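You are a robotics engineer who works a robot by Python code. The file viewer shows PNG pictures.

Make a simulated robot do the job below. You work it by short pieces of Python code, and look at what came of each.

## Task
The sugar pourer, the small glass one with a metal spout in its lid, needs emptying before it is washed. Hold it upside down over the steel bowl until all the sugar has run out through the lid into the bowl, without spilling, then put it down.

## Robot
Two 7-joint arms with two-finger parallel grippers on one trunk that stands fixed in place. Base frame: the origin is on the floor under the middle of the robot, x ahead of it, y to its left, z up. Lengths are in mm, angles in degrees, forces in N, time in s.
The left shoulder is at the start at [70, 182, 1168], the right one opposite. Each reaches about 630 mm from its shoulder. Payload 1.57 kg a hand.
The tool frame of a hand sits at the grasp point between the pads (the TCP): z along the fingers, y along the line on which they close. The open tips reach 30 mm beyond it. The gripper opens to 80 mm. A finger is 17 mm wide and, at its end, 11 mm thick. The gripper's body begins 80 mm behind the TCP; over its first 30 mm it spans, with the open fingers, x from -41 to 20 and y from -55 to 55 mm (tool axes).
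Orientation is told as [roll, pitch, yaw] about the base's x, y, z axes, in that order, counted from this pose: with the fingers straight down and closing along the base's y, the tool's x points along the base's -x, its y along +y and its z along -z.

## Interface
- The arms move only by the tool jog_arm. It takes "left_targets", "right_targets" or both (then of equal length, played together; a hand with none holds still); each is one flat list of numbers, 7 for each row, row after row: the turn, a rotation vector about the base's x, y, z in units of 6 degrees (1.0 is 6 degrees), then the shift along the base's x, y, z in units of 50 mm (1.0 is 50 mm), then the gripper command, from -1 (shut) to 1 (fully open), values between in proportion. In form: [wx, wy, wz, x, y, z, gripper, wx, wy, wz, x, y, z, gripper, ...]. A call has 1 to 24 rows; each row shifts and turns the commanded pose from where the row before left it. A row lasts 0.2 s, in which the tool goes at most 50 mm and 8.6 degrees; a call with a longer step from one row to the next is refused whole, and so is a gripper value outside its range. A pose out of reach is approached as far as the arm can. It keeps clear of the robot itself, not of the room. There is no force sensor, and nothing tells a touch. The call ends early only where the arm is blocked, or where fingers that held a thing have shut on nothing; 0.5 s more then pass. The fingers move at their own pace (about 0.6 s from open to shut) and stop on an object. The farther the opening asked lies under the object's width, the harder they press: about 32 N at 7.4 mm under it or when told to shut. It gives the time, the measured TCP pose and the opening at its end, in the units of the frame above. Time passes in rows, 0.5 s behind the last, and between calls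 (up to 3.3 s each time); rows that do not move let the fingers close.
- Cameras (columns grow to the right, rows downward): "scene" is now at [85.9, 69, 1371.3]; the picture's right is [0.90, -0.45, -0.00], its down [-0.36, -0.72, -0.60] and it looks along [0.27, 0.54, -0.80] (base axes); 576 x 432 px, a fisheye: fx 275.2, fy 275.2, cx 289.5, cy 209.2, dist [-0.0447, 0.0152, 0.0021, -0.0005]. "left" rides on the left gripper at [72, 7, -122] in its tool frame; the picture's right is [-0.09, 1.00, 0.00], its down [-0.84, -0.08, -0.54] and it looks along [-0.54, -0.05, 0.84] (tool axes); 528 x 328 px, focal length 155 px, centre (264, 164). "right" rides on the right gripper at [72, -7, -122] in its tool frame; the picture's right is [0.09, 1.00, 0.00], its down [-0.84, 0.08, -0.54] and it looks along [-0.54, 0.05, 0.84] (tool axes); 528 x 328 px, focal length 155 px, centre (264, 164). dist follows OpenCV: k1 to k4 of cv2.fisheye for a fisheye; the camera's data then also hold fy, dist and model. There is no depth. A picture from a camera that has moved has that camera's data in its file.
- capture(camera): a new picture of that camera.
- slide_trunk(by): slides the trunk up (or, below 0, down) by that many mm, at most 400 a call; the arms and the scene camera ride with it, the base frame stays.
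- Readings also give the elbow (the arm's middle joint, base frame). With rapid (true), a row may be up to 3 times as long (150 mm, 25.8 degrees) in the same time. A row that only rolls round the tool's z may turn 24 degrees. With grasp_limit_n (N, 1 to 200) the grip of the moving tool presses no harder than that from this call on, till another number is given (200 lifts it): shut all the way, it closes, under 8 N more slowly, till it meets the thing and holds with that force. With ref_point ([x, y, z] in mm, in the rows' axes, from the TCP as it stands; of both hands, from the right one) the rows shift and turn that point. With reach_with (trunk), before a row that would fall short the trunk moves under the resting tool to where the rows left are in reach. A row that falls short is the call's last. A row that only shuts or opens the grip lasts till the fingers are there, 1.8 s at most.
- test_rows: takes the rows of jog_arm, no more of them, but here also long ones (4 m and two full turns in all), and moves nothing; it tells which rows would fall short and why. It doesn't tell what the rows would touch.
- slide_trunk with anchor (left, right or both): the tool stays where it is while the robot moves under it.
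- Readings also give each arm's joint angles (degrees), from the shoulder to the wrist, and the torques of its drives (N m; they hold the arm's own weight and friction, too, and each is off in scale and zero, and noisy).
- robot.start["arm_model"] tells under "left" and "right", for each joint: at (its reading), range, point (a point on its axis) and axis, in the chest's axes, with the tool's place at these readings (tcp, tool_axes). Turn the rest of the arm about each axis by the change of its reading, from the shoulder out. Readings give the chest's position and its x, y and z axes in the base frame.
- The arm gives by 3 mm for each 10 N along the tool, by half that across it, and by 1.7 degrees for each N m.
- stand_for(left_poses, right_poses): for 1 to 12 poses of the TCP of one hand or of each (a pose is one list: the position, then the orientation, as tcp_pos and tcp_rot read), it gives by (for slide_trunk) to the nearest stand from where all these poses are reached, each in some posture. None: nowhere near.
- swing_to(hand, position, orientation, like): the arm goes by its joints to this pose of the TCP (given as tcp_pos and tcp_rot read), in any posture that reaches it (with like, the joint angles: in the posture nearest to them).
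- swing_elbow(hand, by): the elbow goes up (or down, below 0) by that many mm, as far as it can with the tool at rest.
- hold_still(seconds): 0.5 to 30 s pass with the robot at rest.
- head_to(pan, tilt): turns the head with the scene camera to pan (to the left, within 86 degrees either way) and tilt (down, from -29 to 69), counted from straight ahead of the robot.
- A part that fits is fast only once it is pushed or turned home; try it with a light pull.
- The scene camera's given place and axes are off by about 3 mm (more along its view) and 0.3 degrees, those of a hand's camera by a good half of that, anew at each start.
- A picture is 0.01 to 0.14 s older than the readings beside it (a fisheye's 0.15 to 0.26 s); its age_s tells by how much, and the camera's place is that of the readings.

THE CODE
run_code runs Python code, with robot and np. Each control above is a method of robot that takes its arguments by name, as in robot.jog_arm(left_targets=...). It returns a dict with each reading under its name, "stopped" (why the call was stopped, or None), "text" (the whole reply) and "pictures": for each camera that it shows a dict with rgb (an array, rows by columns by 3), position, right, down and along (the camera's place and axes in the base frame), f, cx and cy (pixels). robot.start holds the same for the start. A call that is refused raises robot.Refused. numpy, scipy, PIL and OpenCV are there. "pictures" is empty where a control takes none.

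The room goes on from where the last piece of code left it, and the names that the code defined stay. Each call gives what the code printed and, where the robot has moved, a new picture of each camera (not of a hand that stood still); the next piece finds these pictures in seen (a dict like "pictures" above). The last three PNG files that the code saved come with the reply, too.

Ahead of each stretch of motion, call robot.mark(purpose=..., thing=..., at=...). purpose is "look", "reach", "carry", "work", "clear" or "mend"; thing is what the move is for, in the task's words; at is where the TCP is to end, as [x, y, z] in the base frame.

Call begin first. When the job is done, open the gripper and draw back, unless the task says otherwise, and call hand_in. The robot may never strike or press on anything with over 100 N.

Request:
begin()

```text
The code runs in /workdir/runs/start0.
time_s: 0.0
left_tcp_pos: [292.9, 332.8, 1135.7]
left_tcp_rot: [-0.2, 0.1, 0.0]
left_finger_gap: 80.2
left_joint angles: [-4.4, 121.2, 23.4, 93.8, 123.2, -103.5, 15.6]
left_joint torques: [2.94, 4.35, 2.4, -1.51, -0.01, -0.07, 0.05]
left_elbow: [98.9, 363.2, 1288.0]
right_tcp_pos: [327.2, 37.4, 1105.7]
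right_tcp_rot: [0.0, 0.0, 0.0]
right_finger_gap: 80.3
right_joint angles: [115.0, -2.0, -82.9, 72.4, -67.5, 102.6, -101.4]
right_joint torques: [7.01, 2.0, 3.65, -0.66, 0.07, -0.01, 0.04]
right_elbow: [266.8, -153.4, 1265.5]
trunk travel left (down, up): [-806.0, 134.0]
chest position: [2.1, 2.4, 1169.3]
chest axes: [[1.0, 0.0, -0.0021], [0.0, 1.0, -0.0019], [0.0021, 0.0019, 1.0]]
head pan, tilt: [63.5, 53.1]
at 0 s; pictures: scene, right, left
```

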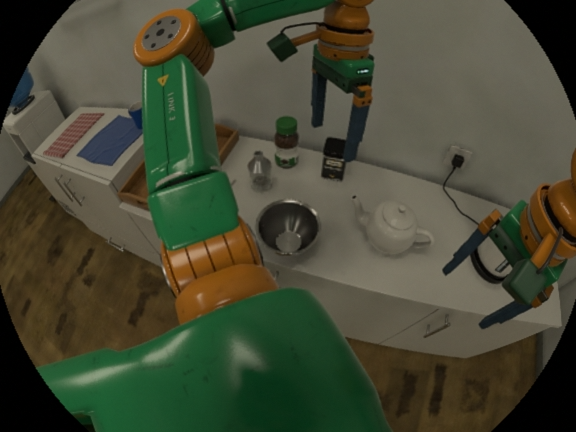

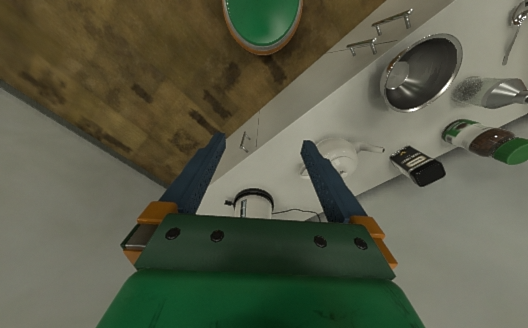

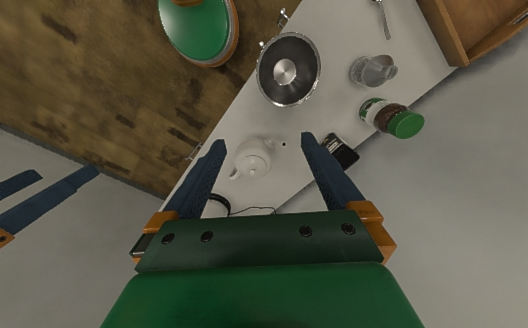

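```python
from PIL import Image
import cv2, json
S=robot.start
print(S.keys())
for k,v in S['pictures'].items():
    print(k,{a:(b if a!='rgb' else b.shape) for a,b in v.items()})
print(S['arm_model'])
def save(p,name,box=None,s=3):
    im=Image.fromarray(np.asarray(p['rgb']).astype(np.uint8))
    if box: im=im.crop(box)
    im=im.resize((int(im.width*s),int(im.height*s)),Image.BICUBIC); im.save(name)
P=S['pictures']
save(P['scene'],'a.png',(200,100,380,280),6)
save(P['left'],'b.png',(240,0,480,180),5)
save(P['right'],'c.png',(348,0,528,200),5)
```

```text
dict_keys(['stopped', 'text', 'time_s', 'left_tcp_pos', 'left_tcp_rot', 'left_finger_gap', 'left_joint angles', 'left_joint torques', 'left_elbow', 'right_tcp_pos', 'right_tcp_rot', 'right_finger_gap', 'right_joint angles', 'right_joint torques', 'right_elbow', 'trunk travel left (down, up)', 'chest position', 'chest axes', 'head pan, tilt', 'pictures', 'arm_model'])
scene {'position': array([  85.9,   69. , 1371.3]), 'right': array([ 0.8952, -0.4456, -0.0011]), 'down': array([-0.3577, -0.7173, -0.598 ]), 'along': array([ 0.2657,  0.5357, -0.8015]), 'f': 275.2, 'cx': 289.5, 'cy': 209.2, 'fy': 275.2, 'dist': array([-0.0447,  0.0152,  0.0021, -0.0005]), 'model': 'fisheye', 'age_s': 0.2, 'rgb': (432, 576, 3)}
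right {'position': array([ 255.8,   31. , 1227.4]), 'right': array([-9.250e-02,  9.957e-01,  8.000e-04]), 'down': array([0.8375, 0.0774, 0.541 ]), 'along': array([ 0.5387,  0.0507, -0.841 ]), 'f': 155.1, 'cx': 264.0, 'cy': 164.0, 'age_s': 0.031, 'rgb': (328, 528, 3)}
left {'position': array([ 221.9,  341. , 1258.6]), 'right': array([ 0.0921,  0.9957, -0.0014]), 'down': array([ 0.8384, -0.0766,  0.5397]), 'along': array([ 0.5373, -0.0508, -0.8418]), 'f': 155.1, 'cx': 264.0, 'cy': 164.0, 'age_s': 0.05, 'rgb': (328, 528, 3)}
{'left': {'at': [-4.37, 121.19, 23.4, 93.75, 123.17, -103.51, 15.56], 'range': [[-66.0, 170.0], [-23.0, 147.0], [-147.0, 147.0], [2.0, 144.0], [-164.0, 164.0], [-115.0, 115.0], [-172.0, 172.0]], 'point': [[67.5, 127.5, 0.2], [67.5, 179.8, 0.3], [70.0, 235.7, 34.2], [96.9, 361.8, 119.5], [159.5, 363.7, 146.7], [287.8, 327.8, 179.1], [288.0, 328.0, 124.1]], 'axis': [[0.0, -1.0, -0.0019], [0.9973, 0.0001, -0.074], [-0.0383, -0.8544, -0.5182], [0.338, 0.4769, -0.8114], [-0.9359, 0.2616, -0.236], [-0.2684, -0.9633, -0.0037], [-0.0034, -0.0029, 1.0]], 'slides': [False, False, False, False, False, False, False], 'tcp': [288.5, 328.4, -30.9], 'tool_axes': [[-1.0, 0.0001, -0.0034], [0.0001, 1.0, 0.0029], [0.0034, 0.0029, -1.0]]}, 'right': {'at': [115.02, -2.04, -82.86, 72.43, -67.55, 102.61, -101.39], 'range': [[-66.0, 170.0], [-23.0, 147.0], [-147.0, 147.0], [2.0, 144.0], [-164.0, 164.0], [-115.0, 115.0], [-172.0, 172.0]], 'point': [[67.5, -132.1, -0.3], [67.5, -184.3, -0.4], [126.8, -182.0, 27.4], [263.2, -154.5, 94.6], [295.5, -98.8, 117.3], [321.8, 32.2, 147.9], [322.0, 32.4, 92.9]], 'axis': [[0.0, -1.0, -0.0019], [0.4249, 0.0018, -0.9053], [0.9047, 0.0348, 0.4247], [-0.4176, -0.126, 0.8999], [0.1922, 0.9557, 0.223], [-0.9802, 0.1978, -0.0027], [0.0036, 0.0043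, -1.0]], 'slides': [False, False, False, False, False, False, False], 'tcp': [322.6, 33.1, -62.1], 'tool_axes': [[-1.0, 0.0003, -0.0036], [0.0003, 1.0, 0.0043], [0.0036, 0.0043, -1.0]]}}
at 0 s; pictures: a.png, b.png, c.png
```

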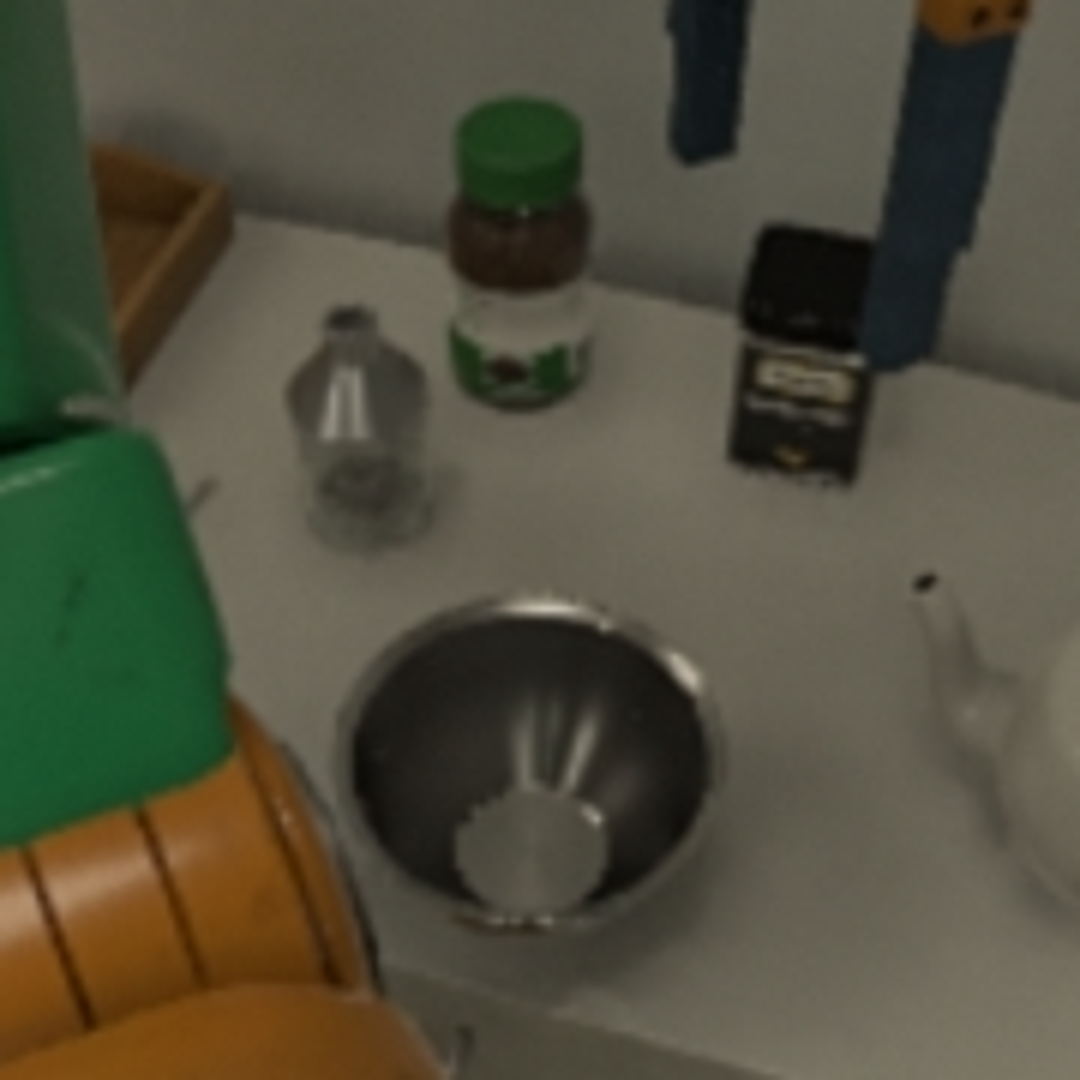

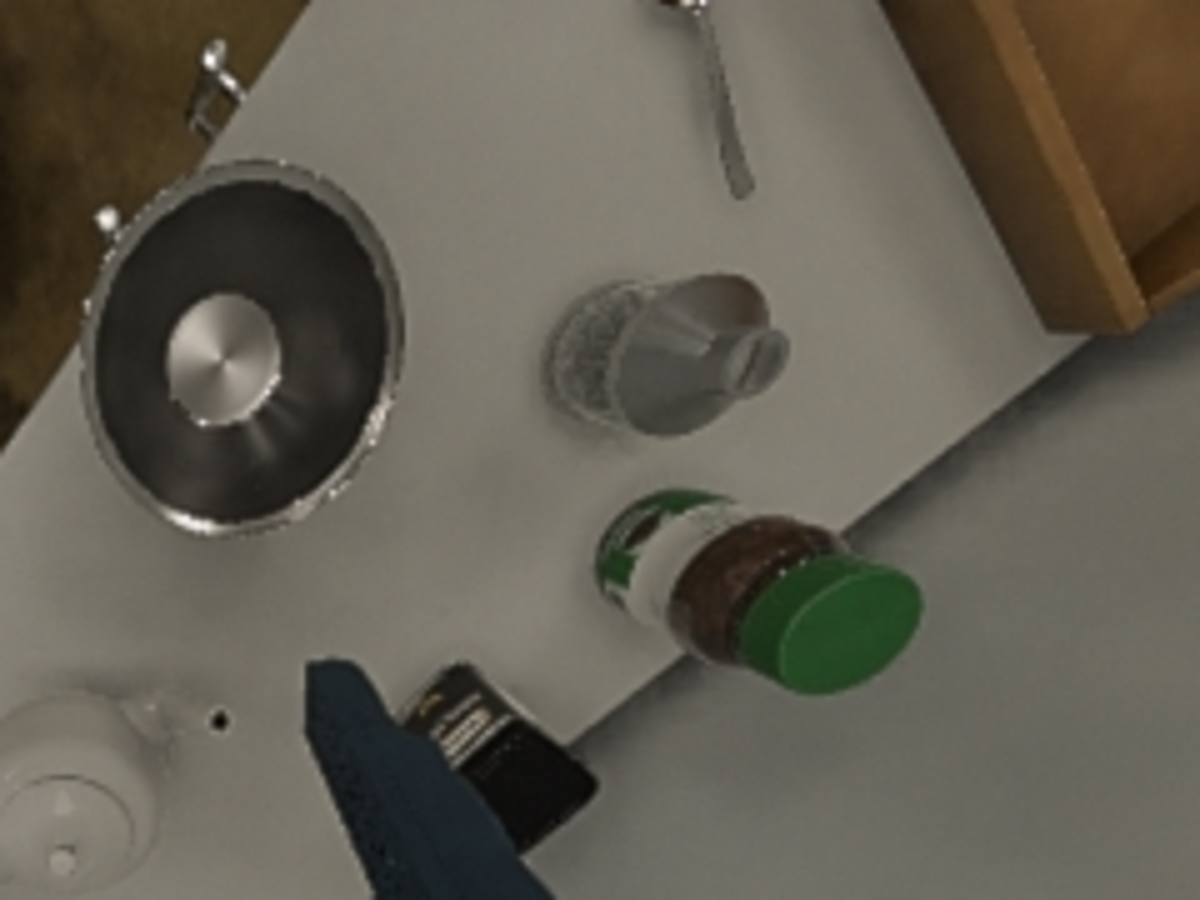

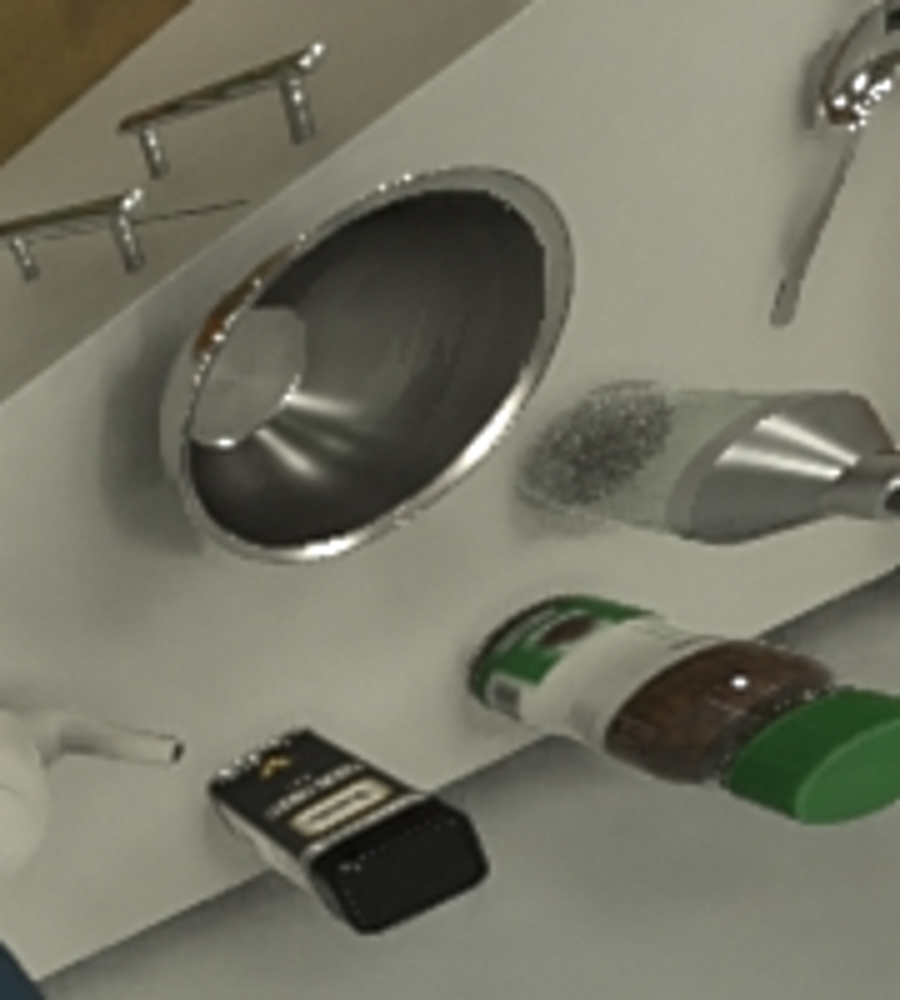

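```python
from scipy.spatial.transform import Rotation as Rot
def ray(p,u,v):
    if p.get('model')=='fisheye':
        K=np.array([[p['f'],0,p['cx']],[0,p['fy'],p['cy']],[0,0,1]])
        x,y=cv2.fisheye.undistortPoints(np.array([[[u,v]]],float),K,np.array(p['dist'],float))[0,0]
    else: x,y=(u-p['cx'])/p['f'],(v-p['cy'])/p['f']
    d=x*np.array(p['right'])+y*np.array(p['down'])+np.array(p['along'])
    return np.array(p['position'],float),d/np.linalg.norm(d)
def proj(p,X):
    X=np.atleast_2d(X).astype(float)-p['position']
    c=np.stack([X@p['right'],X@p['down'],X@p['along']],1)
    if p.get('model')=='fisheye':
        r=np.hypot(c[:,0],c[:,1]); th=np.arctan2(r,c[:,2]); k=p['dist']
        td=th*(1+k[0]*th**2+k[1]*th**4+k[2]*th**6+k[3]*th**8)
        return np.stack([p['cx']+p['f']*td*c[:,0]/r,p['cy']+p['fy']*td*c[:,1]/r],1)
    return np.stack([p['cx']+p['f']*c[:,0]/c[:,2],p['cy']+p['f']*c[:,1]/c[:,2]],1)
def tri(rs):
    A=np.zeros((3,3));b=np.zeros(3)
    for o,d in rs:
        M=np.eye(3)-np.outer(d,d);A+=M;b+=M@o
    X=np.linalg.solve(A,b)
    return X,[round(float(np.linalg.norm(np.cross(X-o,d))),1) for o,d in rs]
def onz(r,z):
    o,d=r;return o+d*(z-o[2])/d[2]
sc=lambda u,v:ray(P['scene'],200+u/6-.5,100+v/6-.5)
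lf=lambda u,v:ray(P['left'],240+u/5,v/5)
rt=lambda u,v:ray(P['right'],348+u/5,v/5)
np.set_printoptions(precision=1,suppress=True)
print('bowl bottom',tri([sc(532,853),lf(223,360),rt(245,378)]))
print('spout',tri([sc(349,318),lf(765,360),rt(908,490)]))
print('teapot spout',tri([sc(925,582),lf(219,720),rt(178,748)]))
print('jar top',tri([sc(520,135),lf(850,630),rt(870,770)]))
print('spoon end',tri([sc(212,484),lf(742,195),rt(782,322)]))
print('pourer bottom',tri([sc(370,505),lf(610,355),rt(595,450)]))
print('tray corner top',tri([sc(226,183),lf(1140,325)]))
print('tray corner bottom',tri([sc(232,232),lf(1047,330)]))
print('tin bottom',tri([sc(730,465),lf(462,663),rt(308,730)]))
```

```text
bowl bottom (array([246.3, 398.6, 735.9]), [1.0, 1.1, 1.9])
spout (array([263. , 624.3, 860.5]), [2.6, 1.7, 1.6])
teapot spout (array([422.5, 381.1, 845.4]), [2.6, 1.2, 1.7])
jar top (array([380.9, 683.1, 892.1]), [1.5, 1.9, 1.7])
spoon end (array([194.6, 678.2, 730. ]), [2.8, 2.0, 1.5])
pourer bottom (array([263.2, 622.8, 734. ]), [1.4, 0.9, 0.7])
tray corner top (array([271. , 864.9, 783. ]), [0.4, 0.4])
tray corner bottom (array([269.8, 852.5, 752. ]), [3.6, 3.6])
tin bottom (array([447.9, 565.3, 732.5]), [2.0, 1.0, 2.1])
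at 0 s; pictures: none, as the robot has not moved
```

```python
from PIL import ImageDraw
def circ(c,r,z,n=60):
    t=np.linspace(0,2*np.pi,n);return np.stack([c[0]+r*np.cos(t),c[1]+r*np.sin(t),np.full(n,z)],1)
def over(p,box,s,curves,gain=1.4):
    im=Image.fromarray(np.clip(np.asarray(p['rgb'])*gain,0,255).astype(np.uint8)).crop(box)
    im=im.resize((int(im.width*s),int(im.height*s)),Image.BICUBIC); d=ImageDraw.Draw(im)
    off=.5 if p.get('model')=='fisheye' else 0
    for C in curves:
        uv=(proj(p,C)+off-np.array(box[:2]))*s
        for q in uv: d.ellipse([q[0]-1,q[1]-1,q[0]+1,q[1]+1],fill=(255,0,0))
    return im
def avgcap(cam,n=8):
    ps=[robot.capture(camera=cam) for _ in range(n)]
    ps=[q['pictures'][cam] if 'pictures' in q else q for q in ps]
    p=dict(ps[-1]);p['rgb']=np.mean([q['rgb'] for q in ps],0);return p
from scipy.optimize import least_squares
rimS=[(337,750),(360,683),(430,620),(530,593),(630,617),(700,680),(724,760),(700,845),(640,905),(540,932),(440,905),(370,840)]
rimL=[(82,350),(105,260),(170,185),(255,160),(340,190),(390,255),(404,340),(385,430),(310,510),(220,536),(140,495),(95,430)]
rimR=[(162,420),(195,320),(290,245),(400,180),(490,167),(560,210),(573,280),(520,420),(420,515),(300,561),(200,525)]
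rs=[sc(*q) for q in rimS]+[lf(*q) for q in rimL]+[rt(*q) for q in rimR]
f=lambda x:[np.linalg.norm(onz(r,x[2])[:2]-x[:2])-x[3] for r in rs]
o=least_squares(f,[246,399,800,80]);print(o.x,o.fun)
pc=(263,623.5)
cs=[circ(pc,32,731),circ(pc,33,797),circ(pc,33,808),circ(pc,12,843),circ(pc,12,860)]
ims=[over(P['scene'],(235,140,285,200),12,cs),over(P['left'],(340,40,410,100),12,cs),over(P['right'],(445,60,528,120),12,cs)]
for i,n in zip(ims,'abc'): i.save(n+'.png')
print('counter edge',[onz(lf(*q),731) for q in [(310,0),(0,455)]],[onz(ray(P['scene'],*q),731) for q in [(560,325),(122,205),(330,281)]])
print('back edge',[onz(lf(*q),731) for q in [(1090,340),(570,745)]])
print('teapot',tri([ray(P['scene'],402,208),lf(62,860)]))
print('tray',[onz(ray(P['scene'],*q),783) for q in [(118,195),(148,206)]],onz(lf(980,0),783))
print('spoon bowl',onz(rt(860,60),735))
```

```text
[247.4 400.1 810.8  81.1] [-0.2  1.1  2.6  4.2  1.8 -1.6 -3.8 -3.4 -1.3 -0.9 -3.6 -5.2 -0.   1.1
  1.2 -0.2 -1.4 -1.6 -2.4 -0.9 -2.9 -1.2 -3.6 -1.6  8.7 12.8 -0.1 -1.5
 -1.   0.1  0.5  3.4  2.4 -0.  -1.5]
counter edge [array([ 99.9, 443.4, 731. ]), array([283.8, 259.7, 731. ])] [array([ 899.5, -349.5,  731. ]), array([-209.1,  770.1,  731. ]), array([289. , 251.2, 731. ])]
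back edge [array([281.7, 897.5, 731. ]), array([522.4, 656.1, 731. ])]
teapot (array([489.7, 280.7, 880. ]), [0.7, 0.7])
tray [array([-198.9,  766.8,  783. ]), array([-93.7, 662.4, 783. ])] [138.8 722.5 783. ]
spoon bowl [ 99.5 612.7 735. ]
at 0 s; pictures: a.png, b.png, c.png
```

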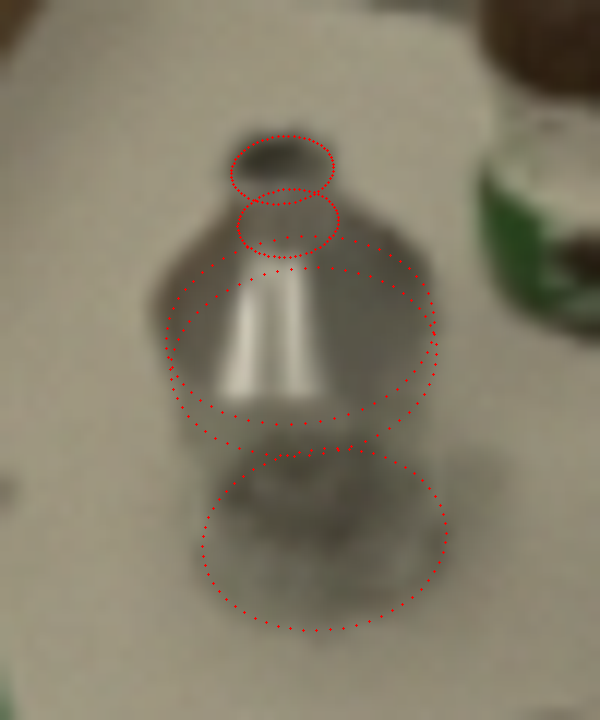

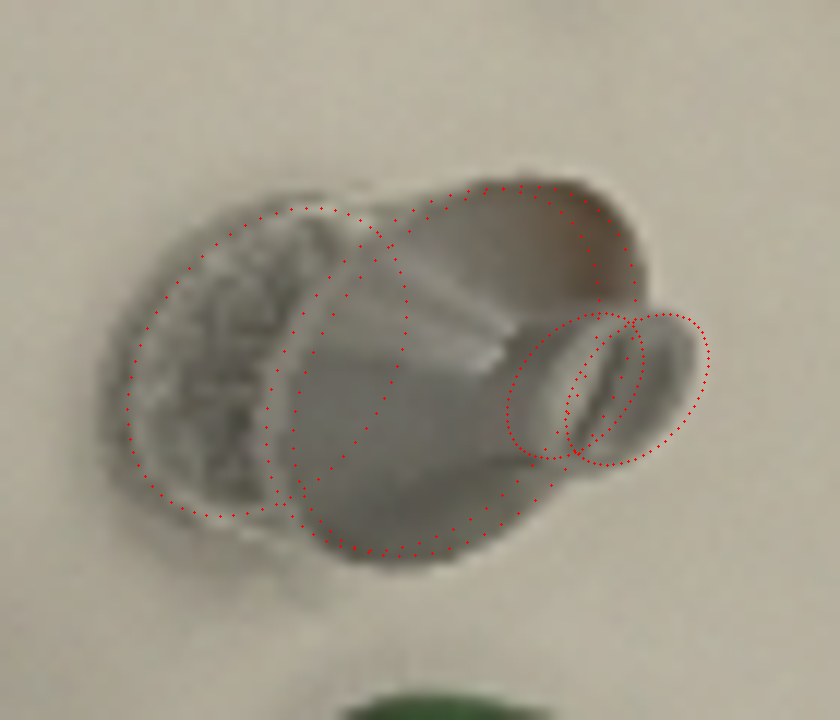

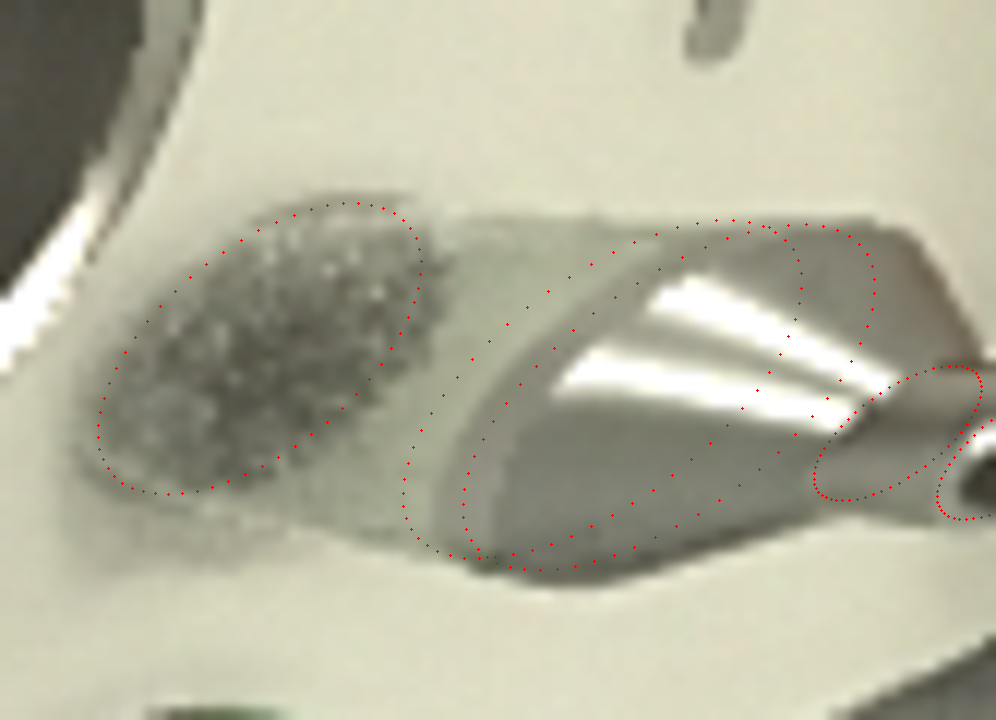

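```python
AM=S['arm_model']['left']
q0=np.array(AM['at']);RG=np.array(AM['range']);PT=np.array(AM['point']);AX=np.array(AM['axis']);AX/=np.linalg.norm(AX,axis=1)[:,None]
CH=np.array(S['chest position']);CA=np.array(S['chest axes']).T
def fk(q,dz=0):
    R=np.eye(3);t=np.zeros(3);pts=[]
    for i in range(7):
        pts.append(R@PT[i]+t)
        Ri=Rot.from_rotvec(AX[i]*np.radians(q[i]-q0[i])).as_matrix()
        t=R@(PT[i]-Ri@PT[i])+t;R=R@Ri
    p=R@np.array(AM['tcp'])+t;T=R@np.array(AM['tool_axes']).T
    c=CH+[0,0,dz]
    return CA@p+c,CA@T,np.array(pts)@CA.T+c
print(fk(q0))
def toolR(az,pitch=0,roll=0):
    a,p=np.radians([az,pitch]);z=np.array([np.cos(a)*np.cos(p),np.sin(a)*np.cos(p),-np.sin(p)])
    x=np.array([np.cos(a)*np.sin(p),np.sin(a)*np.sin(p),np.cos(p)]);y=np.cross(z,x)
    return Rot.from_rotvec(np.array([np.cos(a),np.sin(a),0])*np.radians(roll)).as_matrix()@np.stack([x,y,z],1)
R0=np.diag([-1.,1,-1])
rpy2R=lambda r:Rot.from_euler('xyz',r,degrees=True).as_matrix()@R0
R2rpy=lambda R:Rot.from_matrix(R@R0.T).as_euler('xyz',degrees=True)
def ik(p,R,dz,qs,w=0.02):
    def f(q):
        a,b,_=fk(q,dz)
        return np.r_[a-p,200*Rot.from_matrix(b@R.T).as_rotvec(),w*(q-qs)]
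    o=least_squares(f,np.clip(qs,RG[:,0]+1,RG[:,1]-1),bounds=(RG[:,0],RG[:,1]),max_nfev=60)
    return o.x,np.linalg.norm(o.fun[:6])
rng=np.random.default_rng(0)
for dz in (-140,-200):
  for nm,p,R in [('grasp',[263,623.5,785],toolR(35,6)),('pour',[240,400,885],toolR(0,6,180))]:
    out=[]
    for k in range(16):
        q,e=ik(np.array(p),R,dz,q0 if k==0 else rng.uniform(RG[:,0],RG[:,1]))
        if e<1: out.append((round(fk(q,dz)[2][3][2]),k,q,fk(q,dz)[2][3]))
    print(dz,nm)
    for o in sorted(out,key=lambda a:a[0]): print('  ',o[1:],)
```

```text
(array([ 290.5,  330.7, 1137.2]), array([[-1.,  0.,  0.],
       [ 0.,  1.,  0.],
       [-0.,  0., -1.]]), array([[  69.6,  129.9, 1169.1],
       [  69.6,  182.2, 1169.1],
       [  72.2,  238.2, 1202.9],
       [  99.3,  364.4, 1287.9],
       [ 161.9,  366.4, 1315. ],
       [ 290.3,  330.5, 1347.2],
       [ 290.4,  330.6, 1292.2]]))
-140 grasp
   (3, array([ -1. ,  28.6,  81.6,  56.4, -88.3,  47.8, -91.8]), array([ 69.9, 306.2, 848. ]))
   (13, array([  4.7,  28.2,  88.7,  56.5, -97.6,  53.1, -92.1]), array([ 84.9, 305. , 847.8]))
   (5, array([  13.2,   28.7,   99.4,   56.4, -110.8,   61. ,  -94.5]), array([107.4, 306.5, 852.1]))
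   (6, array([ -9. ,  30.3,  71.4,  56.4, -73.1,  40.1, -93.6]), array([ 48.8, 310.7, 852.3]))
   (12, array([ 163.8,  147. , -117.9,   56.3,  123.8,  -33.7,   81.3]), array([ 31.7, 317.7, 860.6]))
   (10, array([-27.8,  39.8,  46. ,  56.4, 164. , -26.2,  60.9]), array([  9.9, 334.3, 882.5]))
   (4, array([ 143.7,  132.8, -147. ,   56.5, -156.6,  -26.8,   37.7]), array([  2.1, 350.6, 905.5]))
   (2, array([  44.8,   44.3,  142.3,   56.4, -164. ,   83. , -119.1]), array([160.5, 344.5, 912.5]))
   (0, array([-24.6,  80.6, -50.7,  56.5, -69.6, -60.8,  17.2]), array([ 60.6, 394.9, 975.4]))
   (7, array([ -9.6,  81.9, -70.6,  56.4, -65.2, -63.3,  18.5]), array([ 68.3, 395.4, 976.9]))
   (15, array([ 170. ,   98.1,  109.9,   56.4,  114.7,   63.3, -161.5]), array([ 68.1, 395.4, 976.8]))
   (9, array([ 11.4,  82.2, -97.1,  56.4, -60.3, -66.1,  20.1]), array([ 77.1, 395.6, 978. ]))
   (11, array([  4. ,  82.3, -87.8,  56.4, -62. , -65.2,  19.5]), array([ 74. , 395.6, 977.7]))
-140 pour
   (8, array([  13.8,    4.5,  110.6,  110.5,   89.9, -112.5,  -66.4]), array([113.5, 220.4, 817.4]))
   (0, array([-14.9,  -0.4,  88.6, 110.5, 109.3, -81.7, -71.6]), array([ 14.1, 203.1, 817.7]))
   (13, array([ 16. ,   5.4, 112.2, 110.5, -91.7, 115. , 113.5]), array([120.8, 223.3, 819.6]))
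   (3, array([-34.4,   2.7,  73.5, 110.5, 125.8, -62.9, -81.8]), array([-47.8, 213.9, 846.3]))
   (15, array([-37.6,   3.7,  71.2, 110.5, -50.8,  60.1,  95.7]), array([-56.7, 217.5, 853. ]))
   (14, array([-58.6,  14.1,  56.3, 110.5, -19.2,  45.5,  70. ]), array([-100.8,  253.5,  910.5]))
   (12, array([-66. ,  19.3,  51.6, 110.4,  -3.9,  43.6,  56.9]), array([-107.8,  270.9,  934.9]))
   (4, array([  97.5,  147. , -136.7,  110.4,   30.2,   48.6,   27.7]), array([-101.6,  314. ,  990. ]))
   (11, array([144.9,  74.8, 107. , 110.5,  91.7, 115. ,  -6.5]), array([  96. ,  398.6, 1055.3]))
   (5, array([   6.3,  105. , -105. ,  110.5,   84.7,  103.7,   -6.1]), array([  59.9,  398.8, 1063.9]))
-200 grasp
   (1, array([ -2.5,  27.8,  82. ,  75. ,  77.5, -49.7, 111.5]), array([ 64.7, 303.7, 786.3]))
   (14, array([ -7.5,  28.6,  78.2,  74.9,  82.7, -45. , 112.6]), array([ 50.6, 305.9, 788.7]))
   (3, array([ 156.6,  147. , -113.7,   74.9,  102.9,  -29.6,  111.3]), array([  9.7, 318.3, 807.6]))
   (7, array([ 156.6,  147. , -113.7,   74.9,  102.9,  -29.6,  111.3]), array([  9.7, 318.3, 807.6]))
   (4, array([ 34.1,  31.3, 110. ,  74.9,  41.3, -79.6,  92.3]), array([161.7, 313.6, 819.3]))
   (15, array([ 144.2,  141.6, -122.3,   74.9,  130.7,  -18.5,   97.7]), array([-14. , 332.6, 832.8]))
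   (12, array([ 115.5,  124.7, -137.6,   74.9, -115.2,  -23.4,   15. ]), array([-24.4, 370.3, 906. ]))
   (8, array([ 106.5,  119.3, -140. ,   75. , -100.9,  -30.8,    9.7]), array([-16. , 379.7, 925.9]))
   (11, array([  83.5,   57.3,  138.7,   74.9,  162.8,   89.8, -132.8]), array([172.5, 374. , 940.5]))
   (0, array([-66. , 107.7, -41.9,  74.9, -41.7, -79.4,  29. ]), array([124. , 394.8, 975.1]))
   (2, array([135. ,  77.5, 128.2,  74.9, -50.3, -73.6,  23.2]), array([100.7, 399.2, 980.6]))
-200 pour
   (0, array([ -6.7,   6.2,  97.2, 121.3, 103.8, -88.3, -51.9]), array([ 41.7, 228. , 756.2]))
   (9, array([  10.9,    9.9,  106.3,  121.3,   94.8, -107.1,  -48.8]), array([103.5, 240.8, 760.3]))
   (2, array([ 18. ,  12.1, 109.7, 121.3, -88.9, 115. , 131.6]), array([127.2, 248.8, 768. ]))
   (6, array([  18.1,   12.1,  109.7,  121.3,   91.1, -115. ,  -48.3]), array([127.3, 248.8, 768. ]))
   (13, array([-26.5,   5.6,  86.4, 121.3, -64.4,  68.4, 120.9]), array([-25.2, 225.7, 775.9]))
   (8, array([-38. ,   6.9,  80.3, 121.3, 124.8, -57.8, -66. ]), array([-59.1, 230.5, 797.9]))
   (4, array([  78.7,  147. , -122.7,  121.2,   44.4,   49.3,   25. ]), array([-102.4,  316.9,  991. ]))
   (5, array([  78.7,  147. , -122.7,  121.3,   44.5,   49.3,   25. ]), array([-102.4,  316.9,  991.1]))
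   (15, array([161.8,  60.1,  89. , 121.3,  88.9, 115. ,  -1.6]), array([  97.1,  382.7, 1054.1]))
   (1, array([-10.1, 120.1, -95.3, 121.3,  86.8, 110.7,  -1.4]), array([  83.4,  382.3, 1058.3]))
   (11, array([170. ,  59.9,  84.6, 121.3,  86.8, 110.6,  -1.4]), array([  83.2,  382.3, 1058.4]))
   (14, array([  15.2,  122.9, -108.4,  121.3,   80.2,   96.4,    0.3]), array([  36.3,  377.1, 1064.6]))
at 0 s; pictures: none, as the robot has not moved
```

```python
def marg(q): return np.minimum(q-RG[:,0],RG[:,1]-q)
for dz in (-80,-120,-160):
  for azg,azp in ((35,0),(25,0),(25,-15),(35,15)):
    for qs in ([-20,70,-40,56,90,55,-158],[-30,45,35,56,10,30,-135]):
        g=np.array([263,623.5,785]);Rg=toolR(azg,5)
        path=[(g-Rg[:,2]*85+[0,0,40],Rg),(g-Rg[:,2]*60,Rg),(g,Rg),(g+[0,0,100],Rg),(np.array([245,490,890]),toolR((azg+azp)/2,5,90)),(np.array([243,400,885]),toolR(azp,5,180))]
        q=np.array(qs,float);Q=[];E=[]
        for p,R in path:
            q,e=ik(p,R,dz,q);Q.append(q);E.append(e)
        Q=np.array(Q)
        print(dz,azg,azp,'err',round(max(E),1),'marg',marg(Q).min(0).round(),'pre',Q[0].round(),'pour',Q[-1].round())
A={c:avgcap(c,10) for c in ('scene','left','right')}
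pc=(263,623.5)
cs=[circ(pc,33,731),circ(pc,34,804),circ(pc,34,813),circ(pc,12,843),circ(pc,12,860)]
ims=[over(A['scene'],(235,140,285,200),14,cs),over(A['left'],(340,40,410,100),14,cs),over(A['scene'],(230,0,400,170),6,[])]
for i,n in zip(ims,'abc'): i.save(n+'.png')
```

```text
-80 35 0 err 36.4 marg [ 0. 27. 74.  0.  1. 31.  0.] pre [ -45.   81.  -49.   72.  118.   84. -168.] pour [ -66.   31.   33.   96. -163.  -51. -148.]
-80 35 0 err 6.1 marg [ 0. 27. 74. 10.  1. 64.  0.] pre [ -48.   28.   46.   72.   10.   30. -139.] pour [ -66.   31.   33.   96. -163.  -51. -148.]
-80 25 0 err 23.0 marg [ 0. 30. 69.  0.  1. 36.  0.] pre [ -44.   70.  -42.   47.   96.   79. -151.] pour [ -66.   31.   33.   96. -163.  -51. -148.]
-80 25 0 err 23.0 marg [ 0. 30. 69. 10.  1. 49.  0.] pre [ -46.   41.   38.   47.    9.   53. -130.] pour [ -66.   31.   33.   96. -163.  -51. -148.]
-80 25 -15 err 23.0 marg [ 0. 35. 60.  0.  2. 36.  0.] pre [ -44.   70.  -42.   47.   96.   79. -151.] pour [ -66.   47.   28.   79. -162.  -70. -142.]
-80 25 -15 err 23.0 marg [ 0. 35. 59. 10.  2. 39.  0.] pre [ -46.   41.   38.   47.    9.   53. -130.] pour [ -66.   47.   28.   79. -162.  -70. -142.]
-80 35 15 err 36.4 marg [ 0. 24. 79.  0. 18. 31.  0.] pre [ -45.   81.  -49.   72.  118.   84. -168.] pour [ -66.   22.   29.  110. -146.  -38. -172.]
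-80 35 15 err 6.1 marg [ 0. 24. 82. 10. 18. 65.  0.] pre [ -48.   28.   46.   72.   10.   30. -139.] pour [ -66.   22.   29.  110. -146.  -38. -172.]
-120 35 0 err 17.3 marg [ 0. 35. 71. 34.  0. 23.  0.] pre [ -38.   94.  -67.   85.  127.   92. -164.] pour [ -66.   28.   39.  102. -164.  -48. -145.]
-120 35 0 err 17.3 marg [ 0. 35. 84. 34.  0. 67.  0.] pre [ -56.   27.   52.   85.   11.   23. -135.] pour [ -66.   28.   39.  102. -164.  -48. -145.]
-120 25 0 err 27.9 marg [ 0. 37. 76.  0.  0. 24.  0.] pre [ -48.   86.  -59.   63.  115.   91. -151.] pour [ -66.   28.   39.  102. -164.  -48. -145.]
-120 25 0 err 17.3 marg [ 0. 37. 80. 10.  0. 56.  0.] pre [ -58.   39.   47.   63.   10.   45. -127.] pour [ -66.   28.   39.  102. -164.  -48. -145.]
-120 25 -15 err 27.9 marg [ 0. 41. 76.  0.  0. 24.  0.] pre [ -48.   86.  -59.   63.  115.   91. -151.] pour [ -66.   45.   34.   81. -164.  -70. -137.]
-120 25 -15 err 19.1 marg [ 0. 41. 76. 10.  0. 45.  0.] pre [ -58.   39.   47.   63.   10.   45. -127.] pour [ -66.   45.   34.   81. -164.  -70. -137.]
-120 35 15 err 0.1 marg [ 0. 34. 71. 23.  1. 23.  0.] pre [ -38.   94.  -67.   85.  127.   92. -164.] pour [ -66.   13.   42.  121. -163.  -28. -153.]
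-120 35 15 err 0.1 marg [ 0. 34. 90. 23.  1. 82.  0.] pre [ -56.   27.   52.   85.   11.   23. -135.] pour [ -66.   13.   42.  121. -163.  -28. -153.]
-160 35 0 err 363.7 marg [ 0.  4.  0.  0. 19.  0.  0.] pre [ -30.  104.  -80.   94.  129.   96. -161.] pour [ -55.  132. -147.    2.  145.   94. -172.]
-160 35 0 err 32.7 marg [ 0. 41. 82. 27.  0. 73.  0.] pre [ -63.   27.   58.   94.   12.   17. -131.] pour [ -66.   25.   44.  110. -164.  -42. -143.]
-160 25 0 err 35.9 marg [27.  0. 14. 29. 36. 17.  0.] pre [ -39.   97.  -78.   74.  123.   98. -148.] pour [  78.  137. -133.  115. -128.  -57. -167.]
-160 25 0 err 32.7 marg [ 0. 42. 80. 32.  0. 71.  1.] pre [ -66.   37.   57.   74.    6.   38. -120.] pour [ -66.   25.   44.  110. -164.  -42. -143.]
-160 25 -15 err 26.9 marg [27.  0. 17. 40. 24. 17.  0.] pre [ -39.   97.  -78.   74.  123.   98. -148.] pour [  76.  128. -130.   99. -140.  -70. -150.]
-160 25 -15 err 38.0 marg [ 0. 46. 76. 40.  0. 45.  0.] pre [ -66.   37.   57.   74.    6.   38. -120.] pour [ -66.   45.   40.   84. -164.  -70. -133.]
-160 35 15 err 350.2 marg [ 0.  0.  0.  0. 27.  5.  0.] pre [ -30.  104.  -80.   94.  129.   96. -161.] pour [ -62.  136. -147.    2.  136.   86. -172.]
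-160 35 15 err 10.6 marg [ 0. 33. 85. 15.  0. 92.  0.] pre [ -63.   27.   58.   94.   12.   17. -131.] pour [ -66.   10.   48.  129. -164.  -20. -149.]
at 0 s; pictures: a.png, b.png, c.png
```

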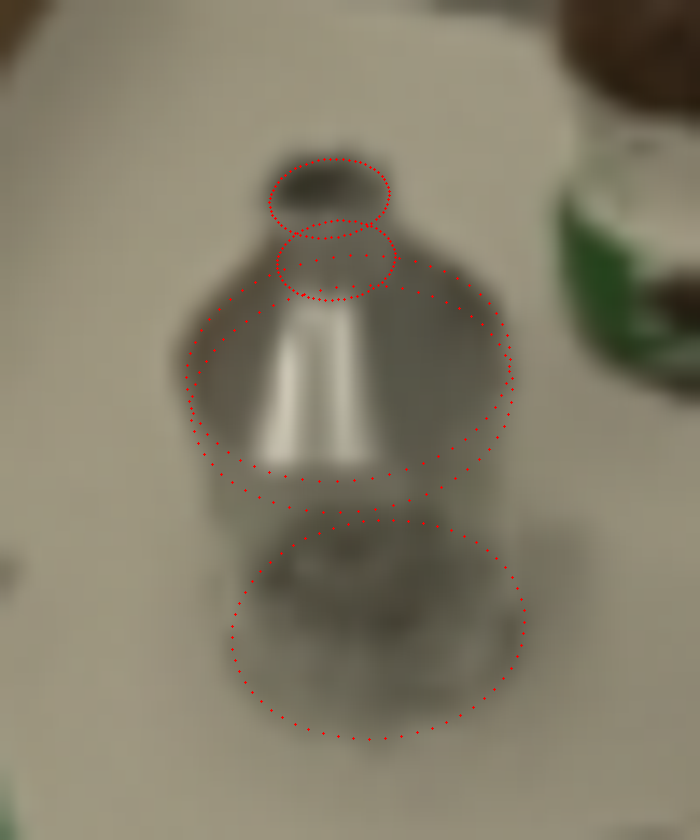

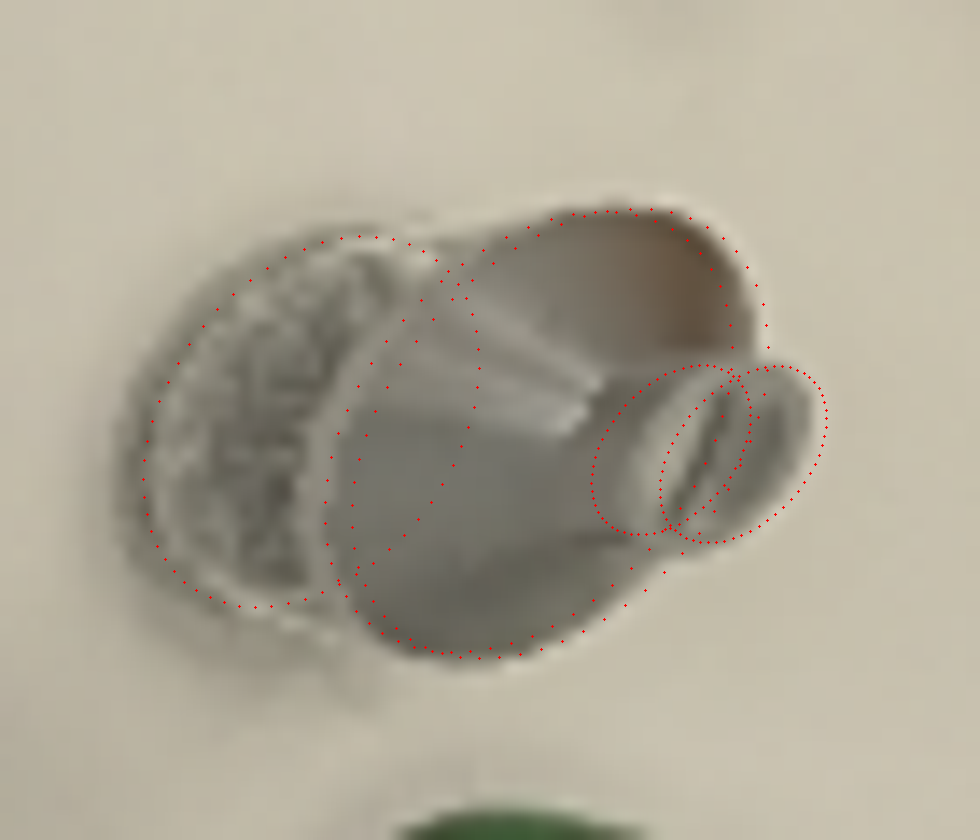

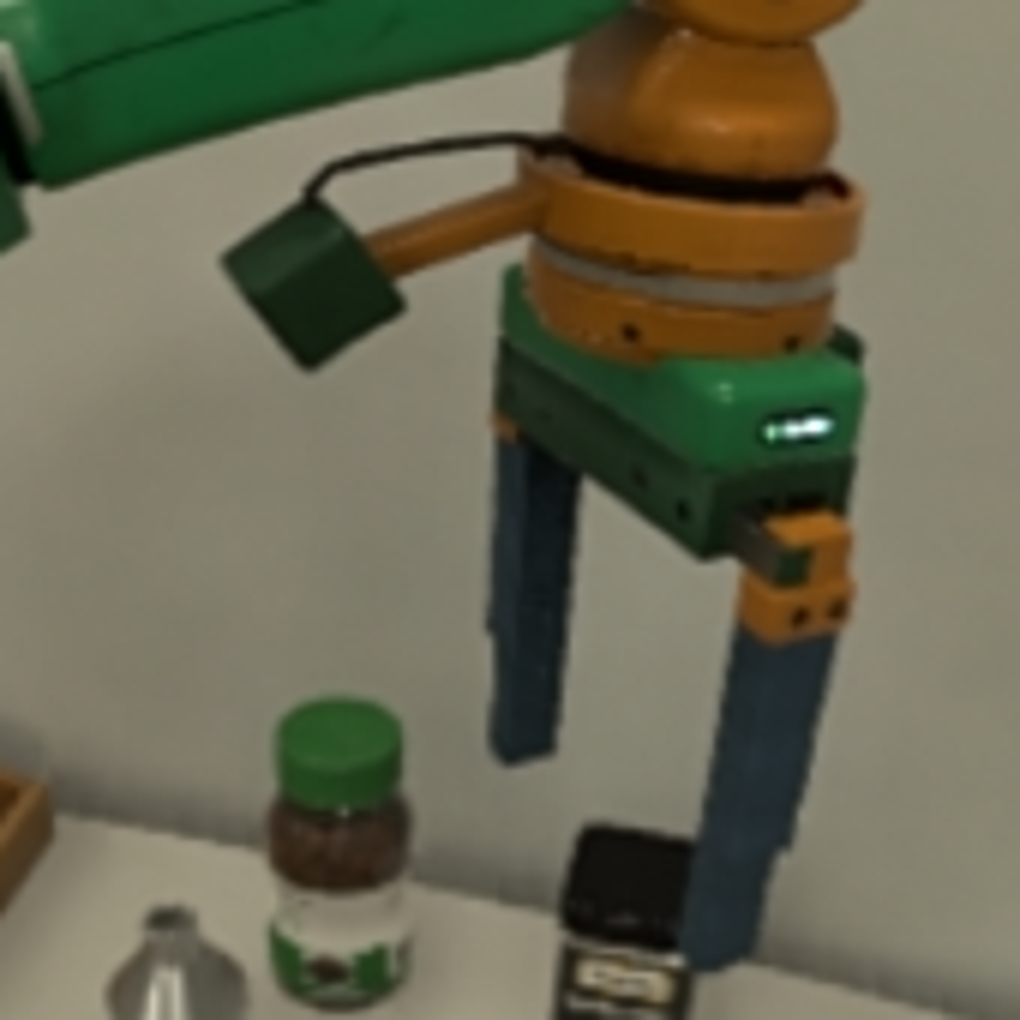

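```python
mid=RG.mean(1);half=(RG[:,1]-RG[:,0])/2
def ikm(p,R,dz,qs):
    def f(q):
        a,b,_=fk(q,dz)
        return np.r_[a-p,200*Rot.from_matrix(b@R.T).as_rotvec(),0.002*(q-qs),2*((q-mid)/half)**4]
    o=least_squares(f,np.clip(qs,RG[:,0]+1,RG[:,1]-1),bounds=(RG[:,0],RG[:,1]),max_nfev=150)
    return o.x,np.linalg.norm(o.fun[:6])
for dz in (-120,-160,-200):
  for azg,azp in ((35,0),(30,-15),(30,-30)):
        g=np.array([263,623.5,785]);Rg=toolR(azg,5)
        path=[(g-Rg[:,2]*85+[0,0,50],Rg),(g-Rg[:,2]*60,Rg),(g,Rg),(g+[0,0,100],Rg),(np.array([245,490,890]),toolR((azg+3*azp)/4,5,90)),(np.array([243,400,885]),toolR(azp,5,180))]
        q=np.array([-10,28,80,75,80,-45,110],float);Q=[];E=[];EL=[]
        for p,R in path:
            q,e=ikm(p,R,dz,q);Q.append(q);E.append(e);EL.append(fk(q,dz)[2][3])
        Q=np.array(Q)
        print(dz,azg,azp,'err',round(max(E),1),'marg',marg(Q).min(0).round());print(np.c_[Q,EL].round()[[0,2,4,5]])
g=np.array([263,623.5,785]);Rg=toolR(30,5)
for azp in (0,-15,-30):
    poses=[(g-Rg[:,2]*85+[0,0,50],Rg),(g,Rg),(np.array([245,490,890]),toolR(azp,5,90)),(np.array([243,400,885]),toolR(azp,5,180))]
    print(robot.stand_for(left_poses=[list(map(float,np.r_[p,R2rpy(R)])) for p,R in poses])['text'])
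```

```text
-120 35 0 err 0.0 marg [44. 23. 57. 37. 50. 40. 58.]
[[-14.  13.  90.  87.  91. -54. 106.  19. 253. 847.]
 [  3.  31.  86.  45.  94. -51.  76.  79. 314. 873.]
 [-16.  11.  86. 100. 100. -68.  20.  13. 244. 846.]
 [-22.  -0.  81. 107. 114. -75. -79.  -8. 203. 845.]]
-120 30 -15 err 0.0 marg [42. 38. 55. 29. 42. 28. 62.]
[[-16.  19.  92.  78.  96. -61. 101.  14. 274. 857.]
 [  2.  39.  87.  31.  97. -58.  69.  75. 338. 894.]
 [-20.  22.  85.  83. 110. -79.  13.   7. 286. 866.]
 [-24.  15.  77.  90. 122. -87. -82. -10. 258. 859.]]
-120 30 -30 err 0.0 marg [39. 42. 55. 29. 33. 17. 62.]
[[-16.  19.  92.  78.  96. -61. 101.  14. 274. 857.]
 [  2.  39.  87.  31.  97. -58.  69.  75. 338. 894.]
 [-23.  35.  80.  64. 118. -89.   4.   9. 326. 894.]
 [-27.  31.  68.  70. 131. -98. -90.  -2. 313. 888.]]
-160 35 0 err 0.0 marg [45. 25. 55. 29. 52. 40. 51.]
[[-14.  15.  92.  96.  84. -57. 119.  19. 259. 810.]
 [ -1.  28.  82.  63.  88. -48.  94.  69. 303. 826.]
 [-17.  14.  88. 107.  97. -68.  31.  10. 256. 811.]
 [-21.   2.  85. 115. 112. -75. -67.  -7. 211. 805.]]
-160 30 -15 err 0.0 marg [42. 39. 54. 45. 43. 30. 52.]
[[-18.  20.  93.  87.  92. -61. 113.   8. 278. 821.]
 [ -2.  33.  84.  54.  91. -55.  89.  67. 320. 838.]
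 [-21.  25.  88.  91. 108. -78.  23.   4. 294. 832.]
 [-24.  16.  82.  99. 121. -85. -72. -11. 263. 822.]]
-160 30 -30 err 0.0 marg [39. 43. 54. 52. 33. 19. 52.]
[[-18.  20.  93.  87.  92. -61. 113.   8. 278. 821.]
 [ -2.  33.  84.  54.  91. -55.  89.  67. 320. 838.]
 [-24.  36.  85.  72. 117. -88.  14.   5. 329. 859.]
 [-27.  31.  75.  79. 131. -96. -79.  -5. 314. 850.]]
-200 35 0 err 0.0 marg [46. 29. 50. 22. 54. 40. 43.]
[[-11.  18.  97. 103.  76. -64. 129.  29. 272. 773.]
 [ -1.  27.  83.  74.  78. -50. 109.  69. 303. 786.]
 [-18.  19.  91. 112.  95. -69.  42.   8. 273. 779.]
 [-20.   6.  89. 122. 110. -74. -55.  -5. 227. 768.]]
-200 30 -15 err 0.0 marg [42. 42. 51. 39. 43. 31. 45.]
[[-19.  23.  96.  94.  87. -64. 124.   6. 287. 787.]
 [ -4.  32.  83.  67.  86. -54. 104.  59. 317. 796.]
 [-22.  29.  91.  96. 107. -78.  33.   3. 306. 801.]
 [-24.  19.  86. 105. 121. -84. -61.  -8. 275. 786.]]
-200 30 -30 err 0.0 marg [40. 46. 51. 50. 33. 20. 45.]
[[-19.  23.  96.  94.  87. -64. 124.   6. 287. 787.]
 [ -4.  32.  83.  67.  86. -54. 104.  59. 317. 796.]
 [-25.  39.  89.  78. 117. -87.  24.   5. 337. 827.]
 [-26.  33.  80.  86. 131. -95. -69.  -3. 320. 814.]]
by: -300.0
by: -300.0
by: -300.0
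at 0 s; pictures: scene
```

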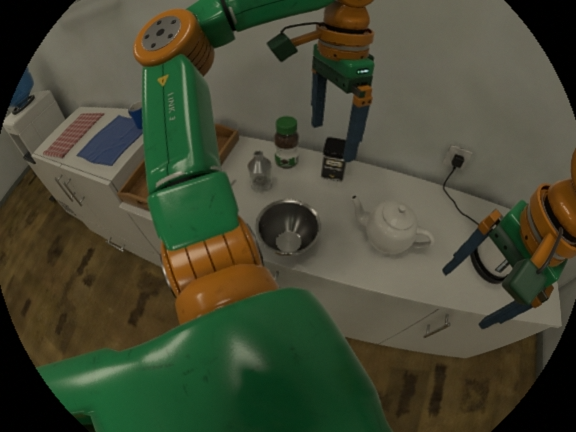

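```python
pl=lambda p,R:list(map(float,np.r_[p,R2rpy(R)]))
for p,R in poses+[(g+[0,0,dz],Rg) for dz in (50,100,130,160,200,250)]:
    print(p,robot.stand_for(left_poses=[pl(p,R)])['text'])
dz=-180
Rg=toolR(32,5);pre=g-Rg[:,2]*95+[0,0,75]
qp,e=ikm(pre,Rg,dz,np.array([-18,20,93,87,92,-61,113.]));print(qp,e)
for s in np.linspace(0,1,11):
    p,R,pts=fk(q0+(qp-q0)*s,dz);print(round(s,1),p,'tip',p+30*R[:,2],'cam',p+R@[85,7,-130],'wrist',pts[5],'elbow',pts[3])
```

```text
[189.7 581.2 842.4] by: -200.0
[263.  623.5 785. ] by: -400.0
[245 490 890] by: -300.0
[243 400 885] by: -200.0
[263.  623.5 835. ] by: -300.0
[263.  623.5 885. ] by: -300.0
[263.  623.5 915. ] by: -200.0
[263.  623.5 945. ] by: -200.0
[263.  623.5 985. ] by: -200.0
[ 263.   623.5 1035. ] by: -100.0
[-18.   20.1  97.5  99.7  84.4 -64.2 127.6] 0.007439301845433198
0.0 [290.5 330.7 957.2] tip [290.6 330.8 927.2] cam [ 205.4  337.6 1087.1] wrist [ 290.3  330.5 1167.2] elbow [  99.3  364.4 1107.9]
0.1 [316.5 322.9 952.5] tip [321.6 318.9 923.3] cam [ 210.6  332.1 1066. ] wrist [ 280.8  351.1 1157.6] elbow [  97.6  381.9 1076. ]
0.2 [338.9 320.5 955.4] tip [349.2 312.7 928.3] cam [ 216.8  326.6 1051.4] wrist [ 267.3  374.9 1145.2] elbow [  93.9  394.  1041.6]
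0.3 [356.4 327.1 963.5] tip [371.7 316.5 939.9] cam [ 223.4  324.5 1043.9] wrist [ 249.5  401.  1128.4] elbow [  87.9  400.3 1005.8]
0.4 [367.2 344.9 973.1] tip [387.2 333.1 954.1] cam [ 228.9  329.4 1042.5] wrist [ 227.3  427.4 1106.3] elbow [ 79.9 400.6 969.6]
0.5 [369.2 374.4 980.1] tip [393.3 363.3 966.1] cam [ 230.8  344.2 1044.2] wrist [ 200.5  451.9 1078.3] elbow [ 69.9 394.7 933.9]
0.6 [360.2 413.9 980.1] tip [387.5 405.6 970.9] cam [ 225.9  369.8 1044.8] wrist [ 168.9  471.9 1044.7] elbow [ 58.4 382.5 900. ]
0.7 [338.1 459.6 969.7] tip [367.4 456.  964.5] cam [ 210.8  404.2 1039.7] wrist [ 132.9  484.9 1006.6] elbow [ 45.6 364.3 868.8]
0.8 [301.4 505.9 947. ] tip [331.2 508.4 944.3] cam [ 182.7  442.8 1025.1] wrist [ 93.  488.7 965.8] elbow [ 32.2 340.3 841.5]
0.9 [249.4 546.1 912.3] tip [277.9 555.4 910.5] cam [140.  478.4 999.5] wrist [ 50.  481.5 924.9] elbow [ 18.7 311.3 819. ]
1.0 [182.7 573.4 868.3] tip [208.1 589.2 865.7] cam [ 82.9 502.7 964.3] wrist [  5.4 462.4 886.6] elbow [  5.7 278.  802.2]
at 0 s; pictures: scene
```

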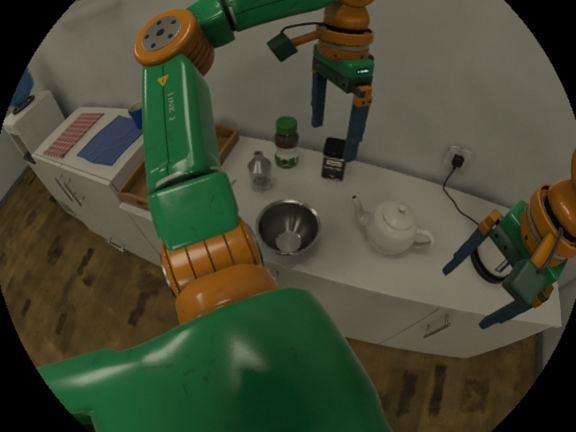

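```python
def mkrows(p0,R0_,way):
    rows=[];p,R=np.array(p0,float),R0_
    for p1,R1,gr in way:
        w=Rot.from_matrix(R1@R.T).as_rotvec(degrees=True)
        rows+=list(w/6)+list((np.array(p1)-p)/50)+[gr];p,R=np.array(p1,float),R1
    return [float(x) for x in rows]
cur=lambda r:(np.array(r['left_tcp_pos'],float),rpy2R(r['left_tcp_rot']))
for dz in (-180,-230):
    up=np.array([0,0,-dz])
    qp,e=ikm(pre,Rg,dz,np.array([-18,20,93,87,92,-61,113.]))
    way=[(fk(q0+(qp-q0)*s)[0],fk(q0+(qp-q0)*s)[1],1) for s in (.2,.4,.6,.8,1)]
    way+=[(g-Rg[:,2]*60+up,Rg,1),(g+up,Rg,1)]
    print(dz,robot.test_rows(left_targets=mkrows(*cur(S),way))['text'])
    way+=[(g+[0,0,100]+up,Rg,1),(np.array([245,490,890])+up,toolR(0,5,90),1),(np.array([243,400,885])+up,toolR(-10,5,180),1)]
    print(dz,robot.test_rows(left_targets=mkrows(*cur(S),way))['text'])
```

```text
-180 every row is in reach
-180 every row is in reach
-230 every row is in reach
-230 every row is in reach
at 0 s; pictures: scene
```

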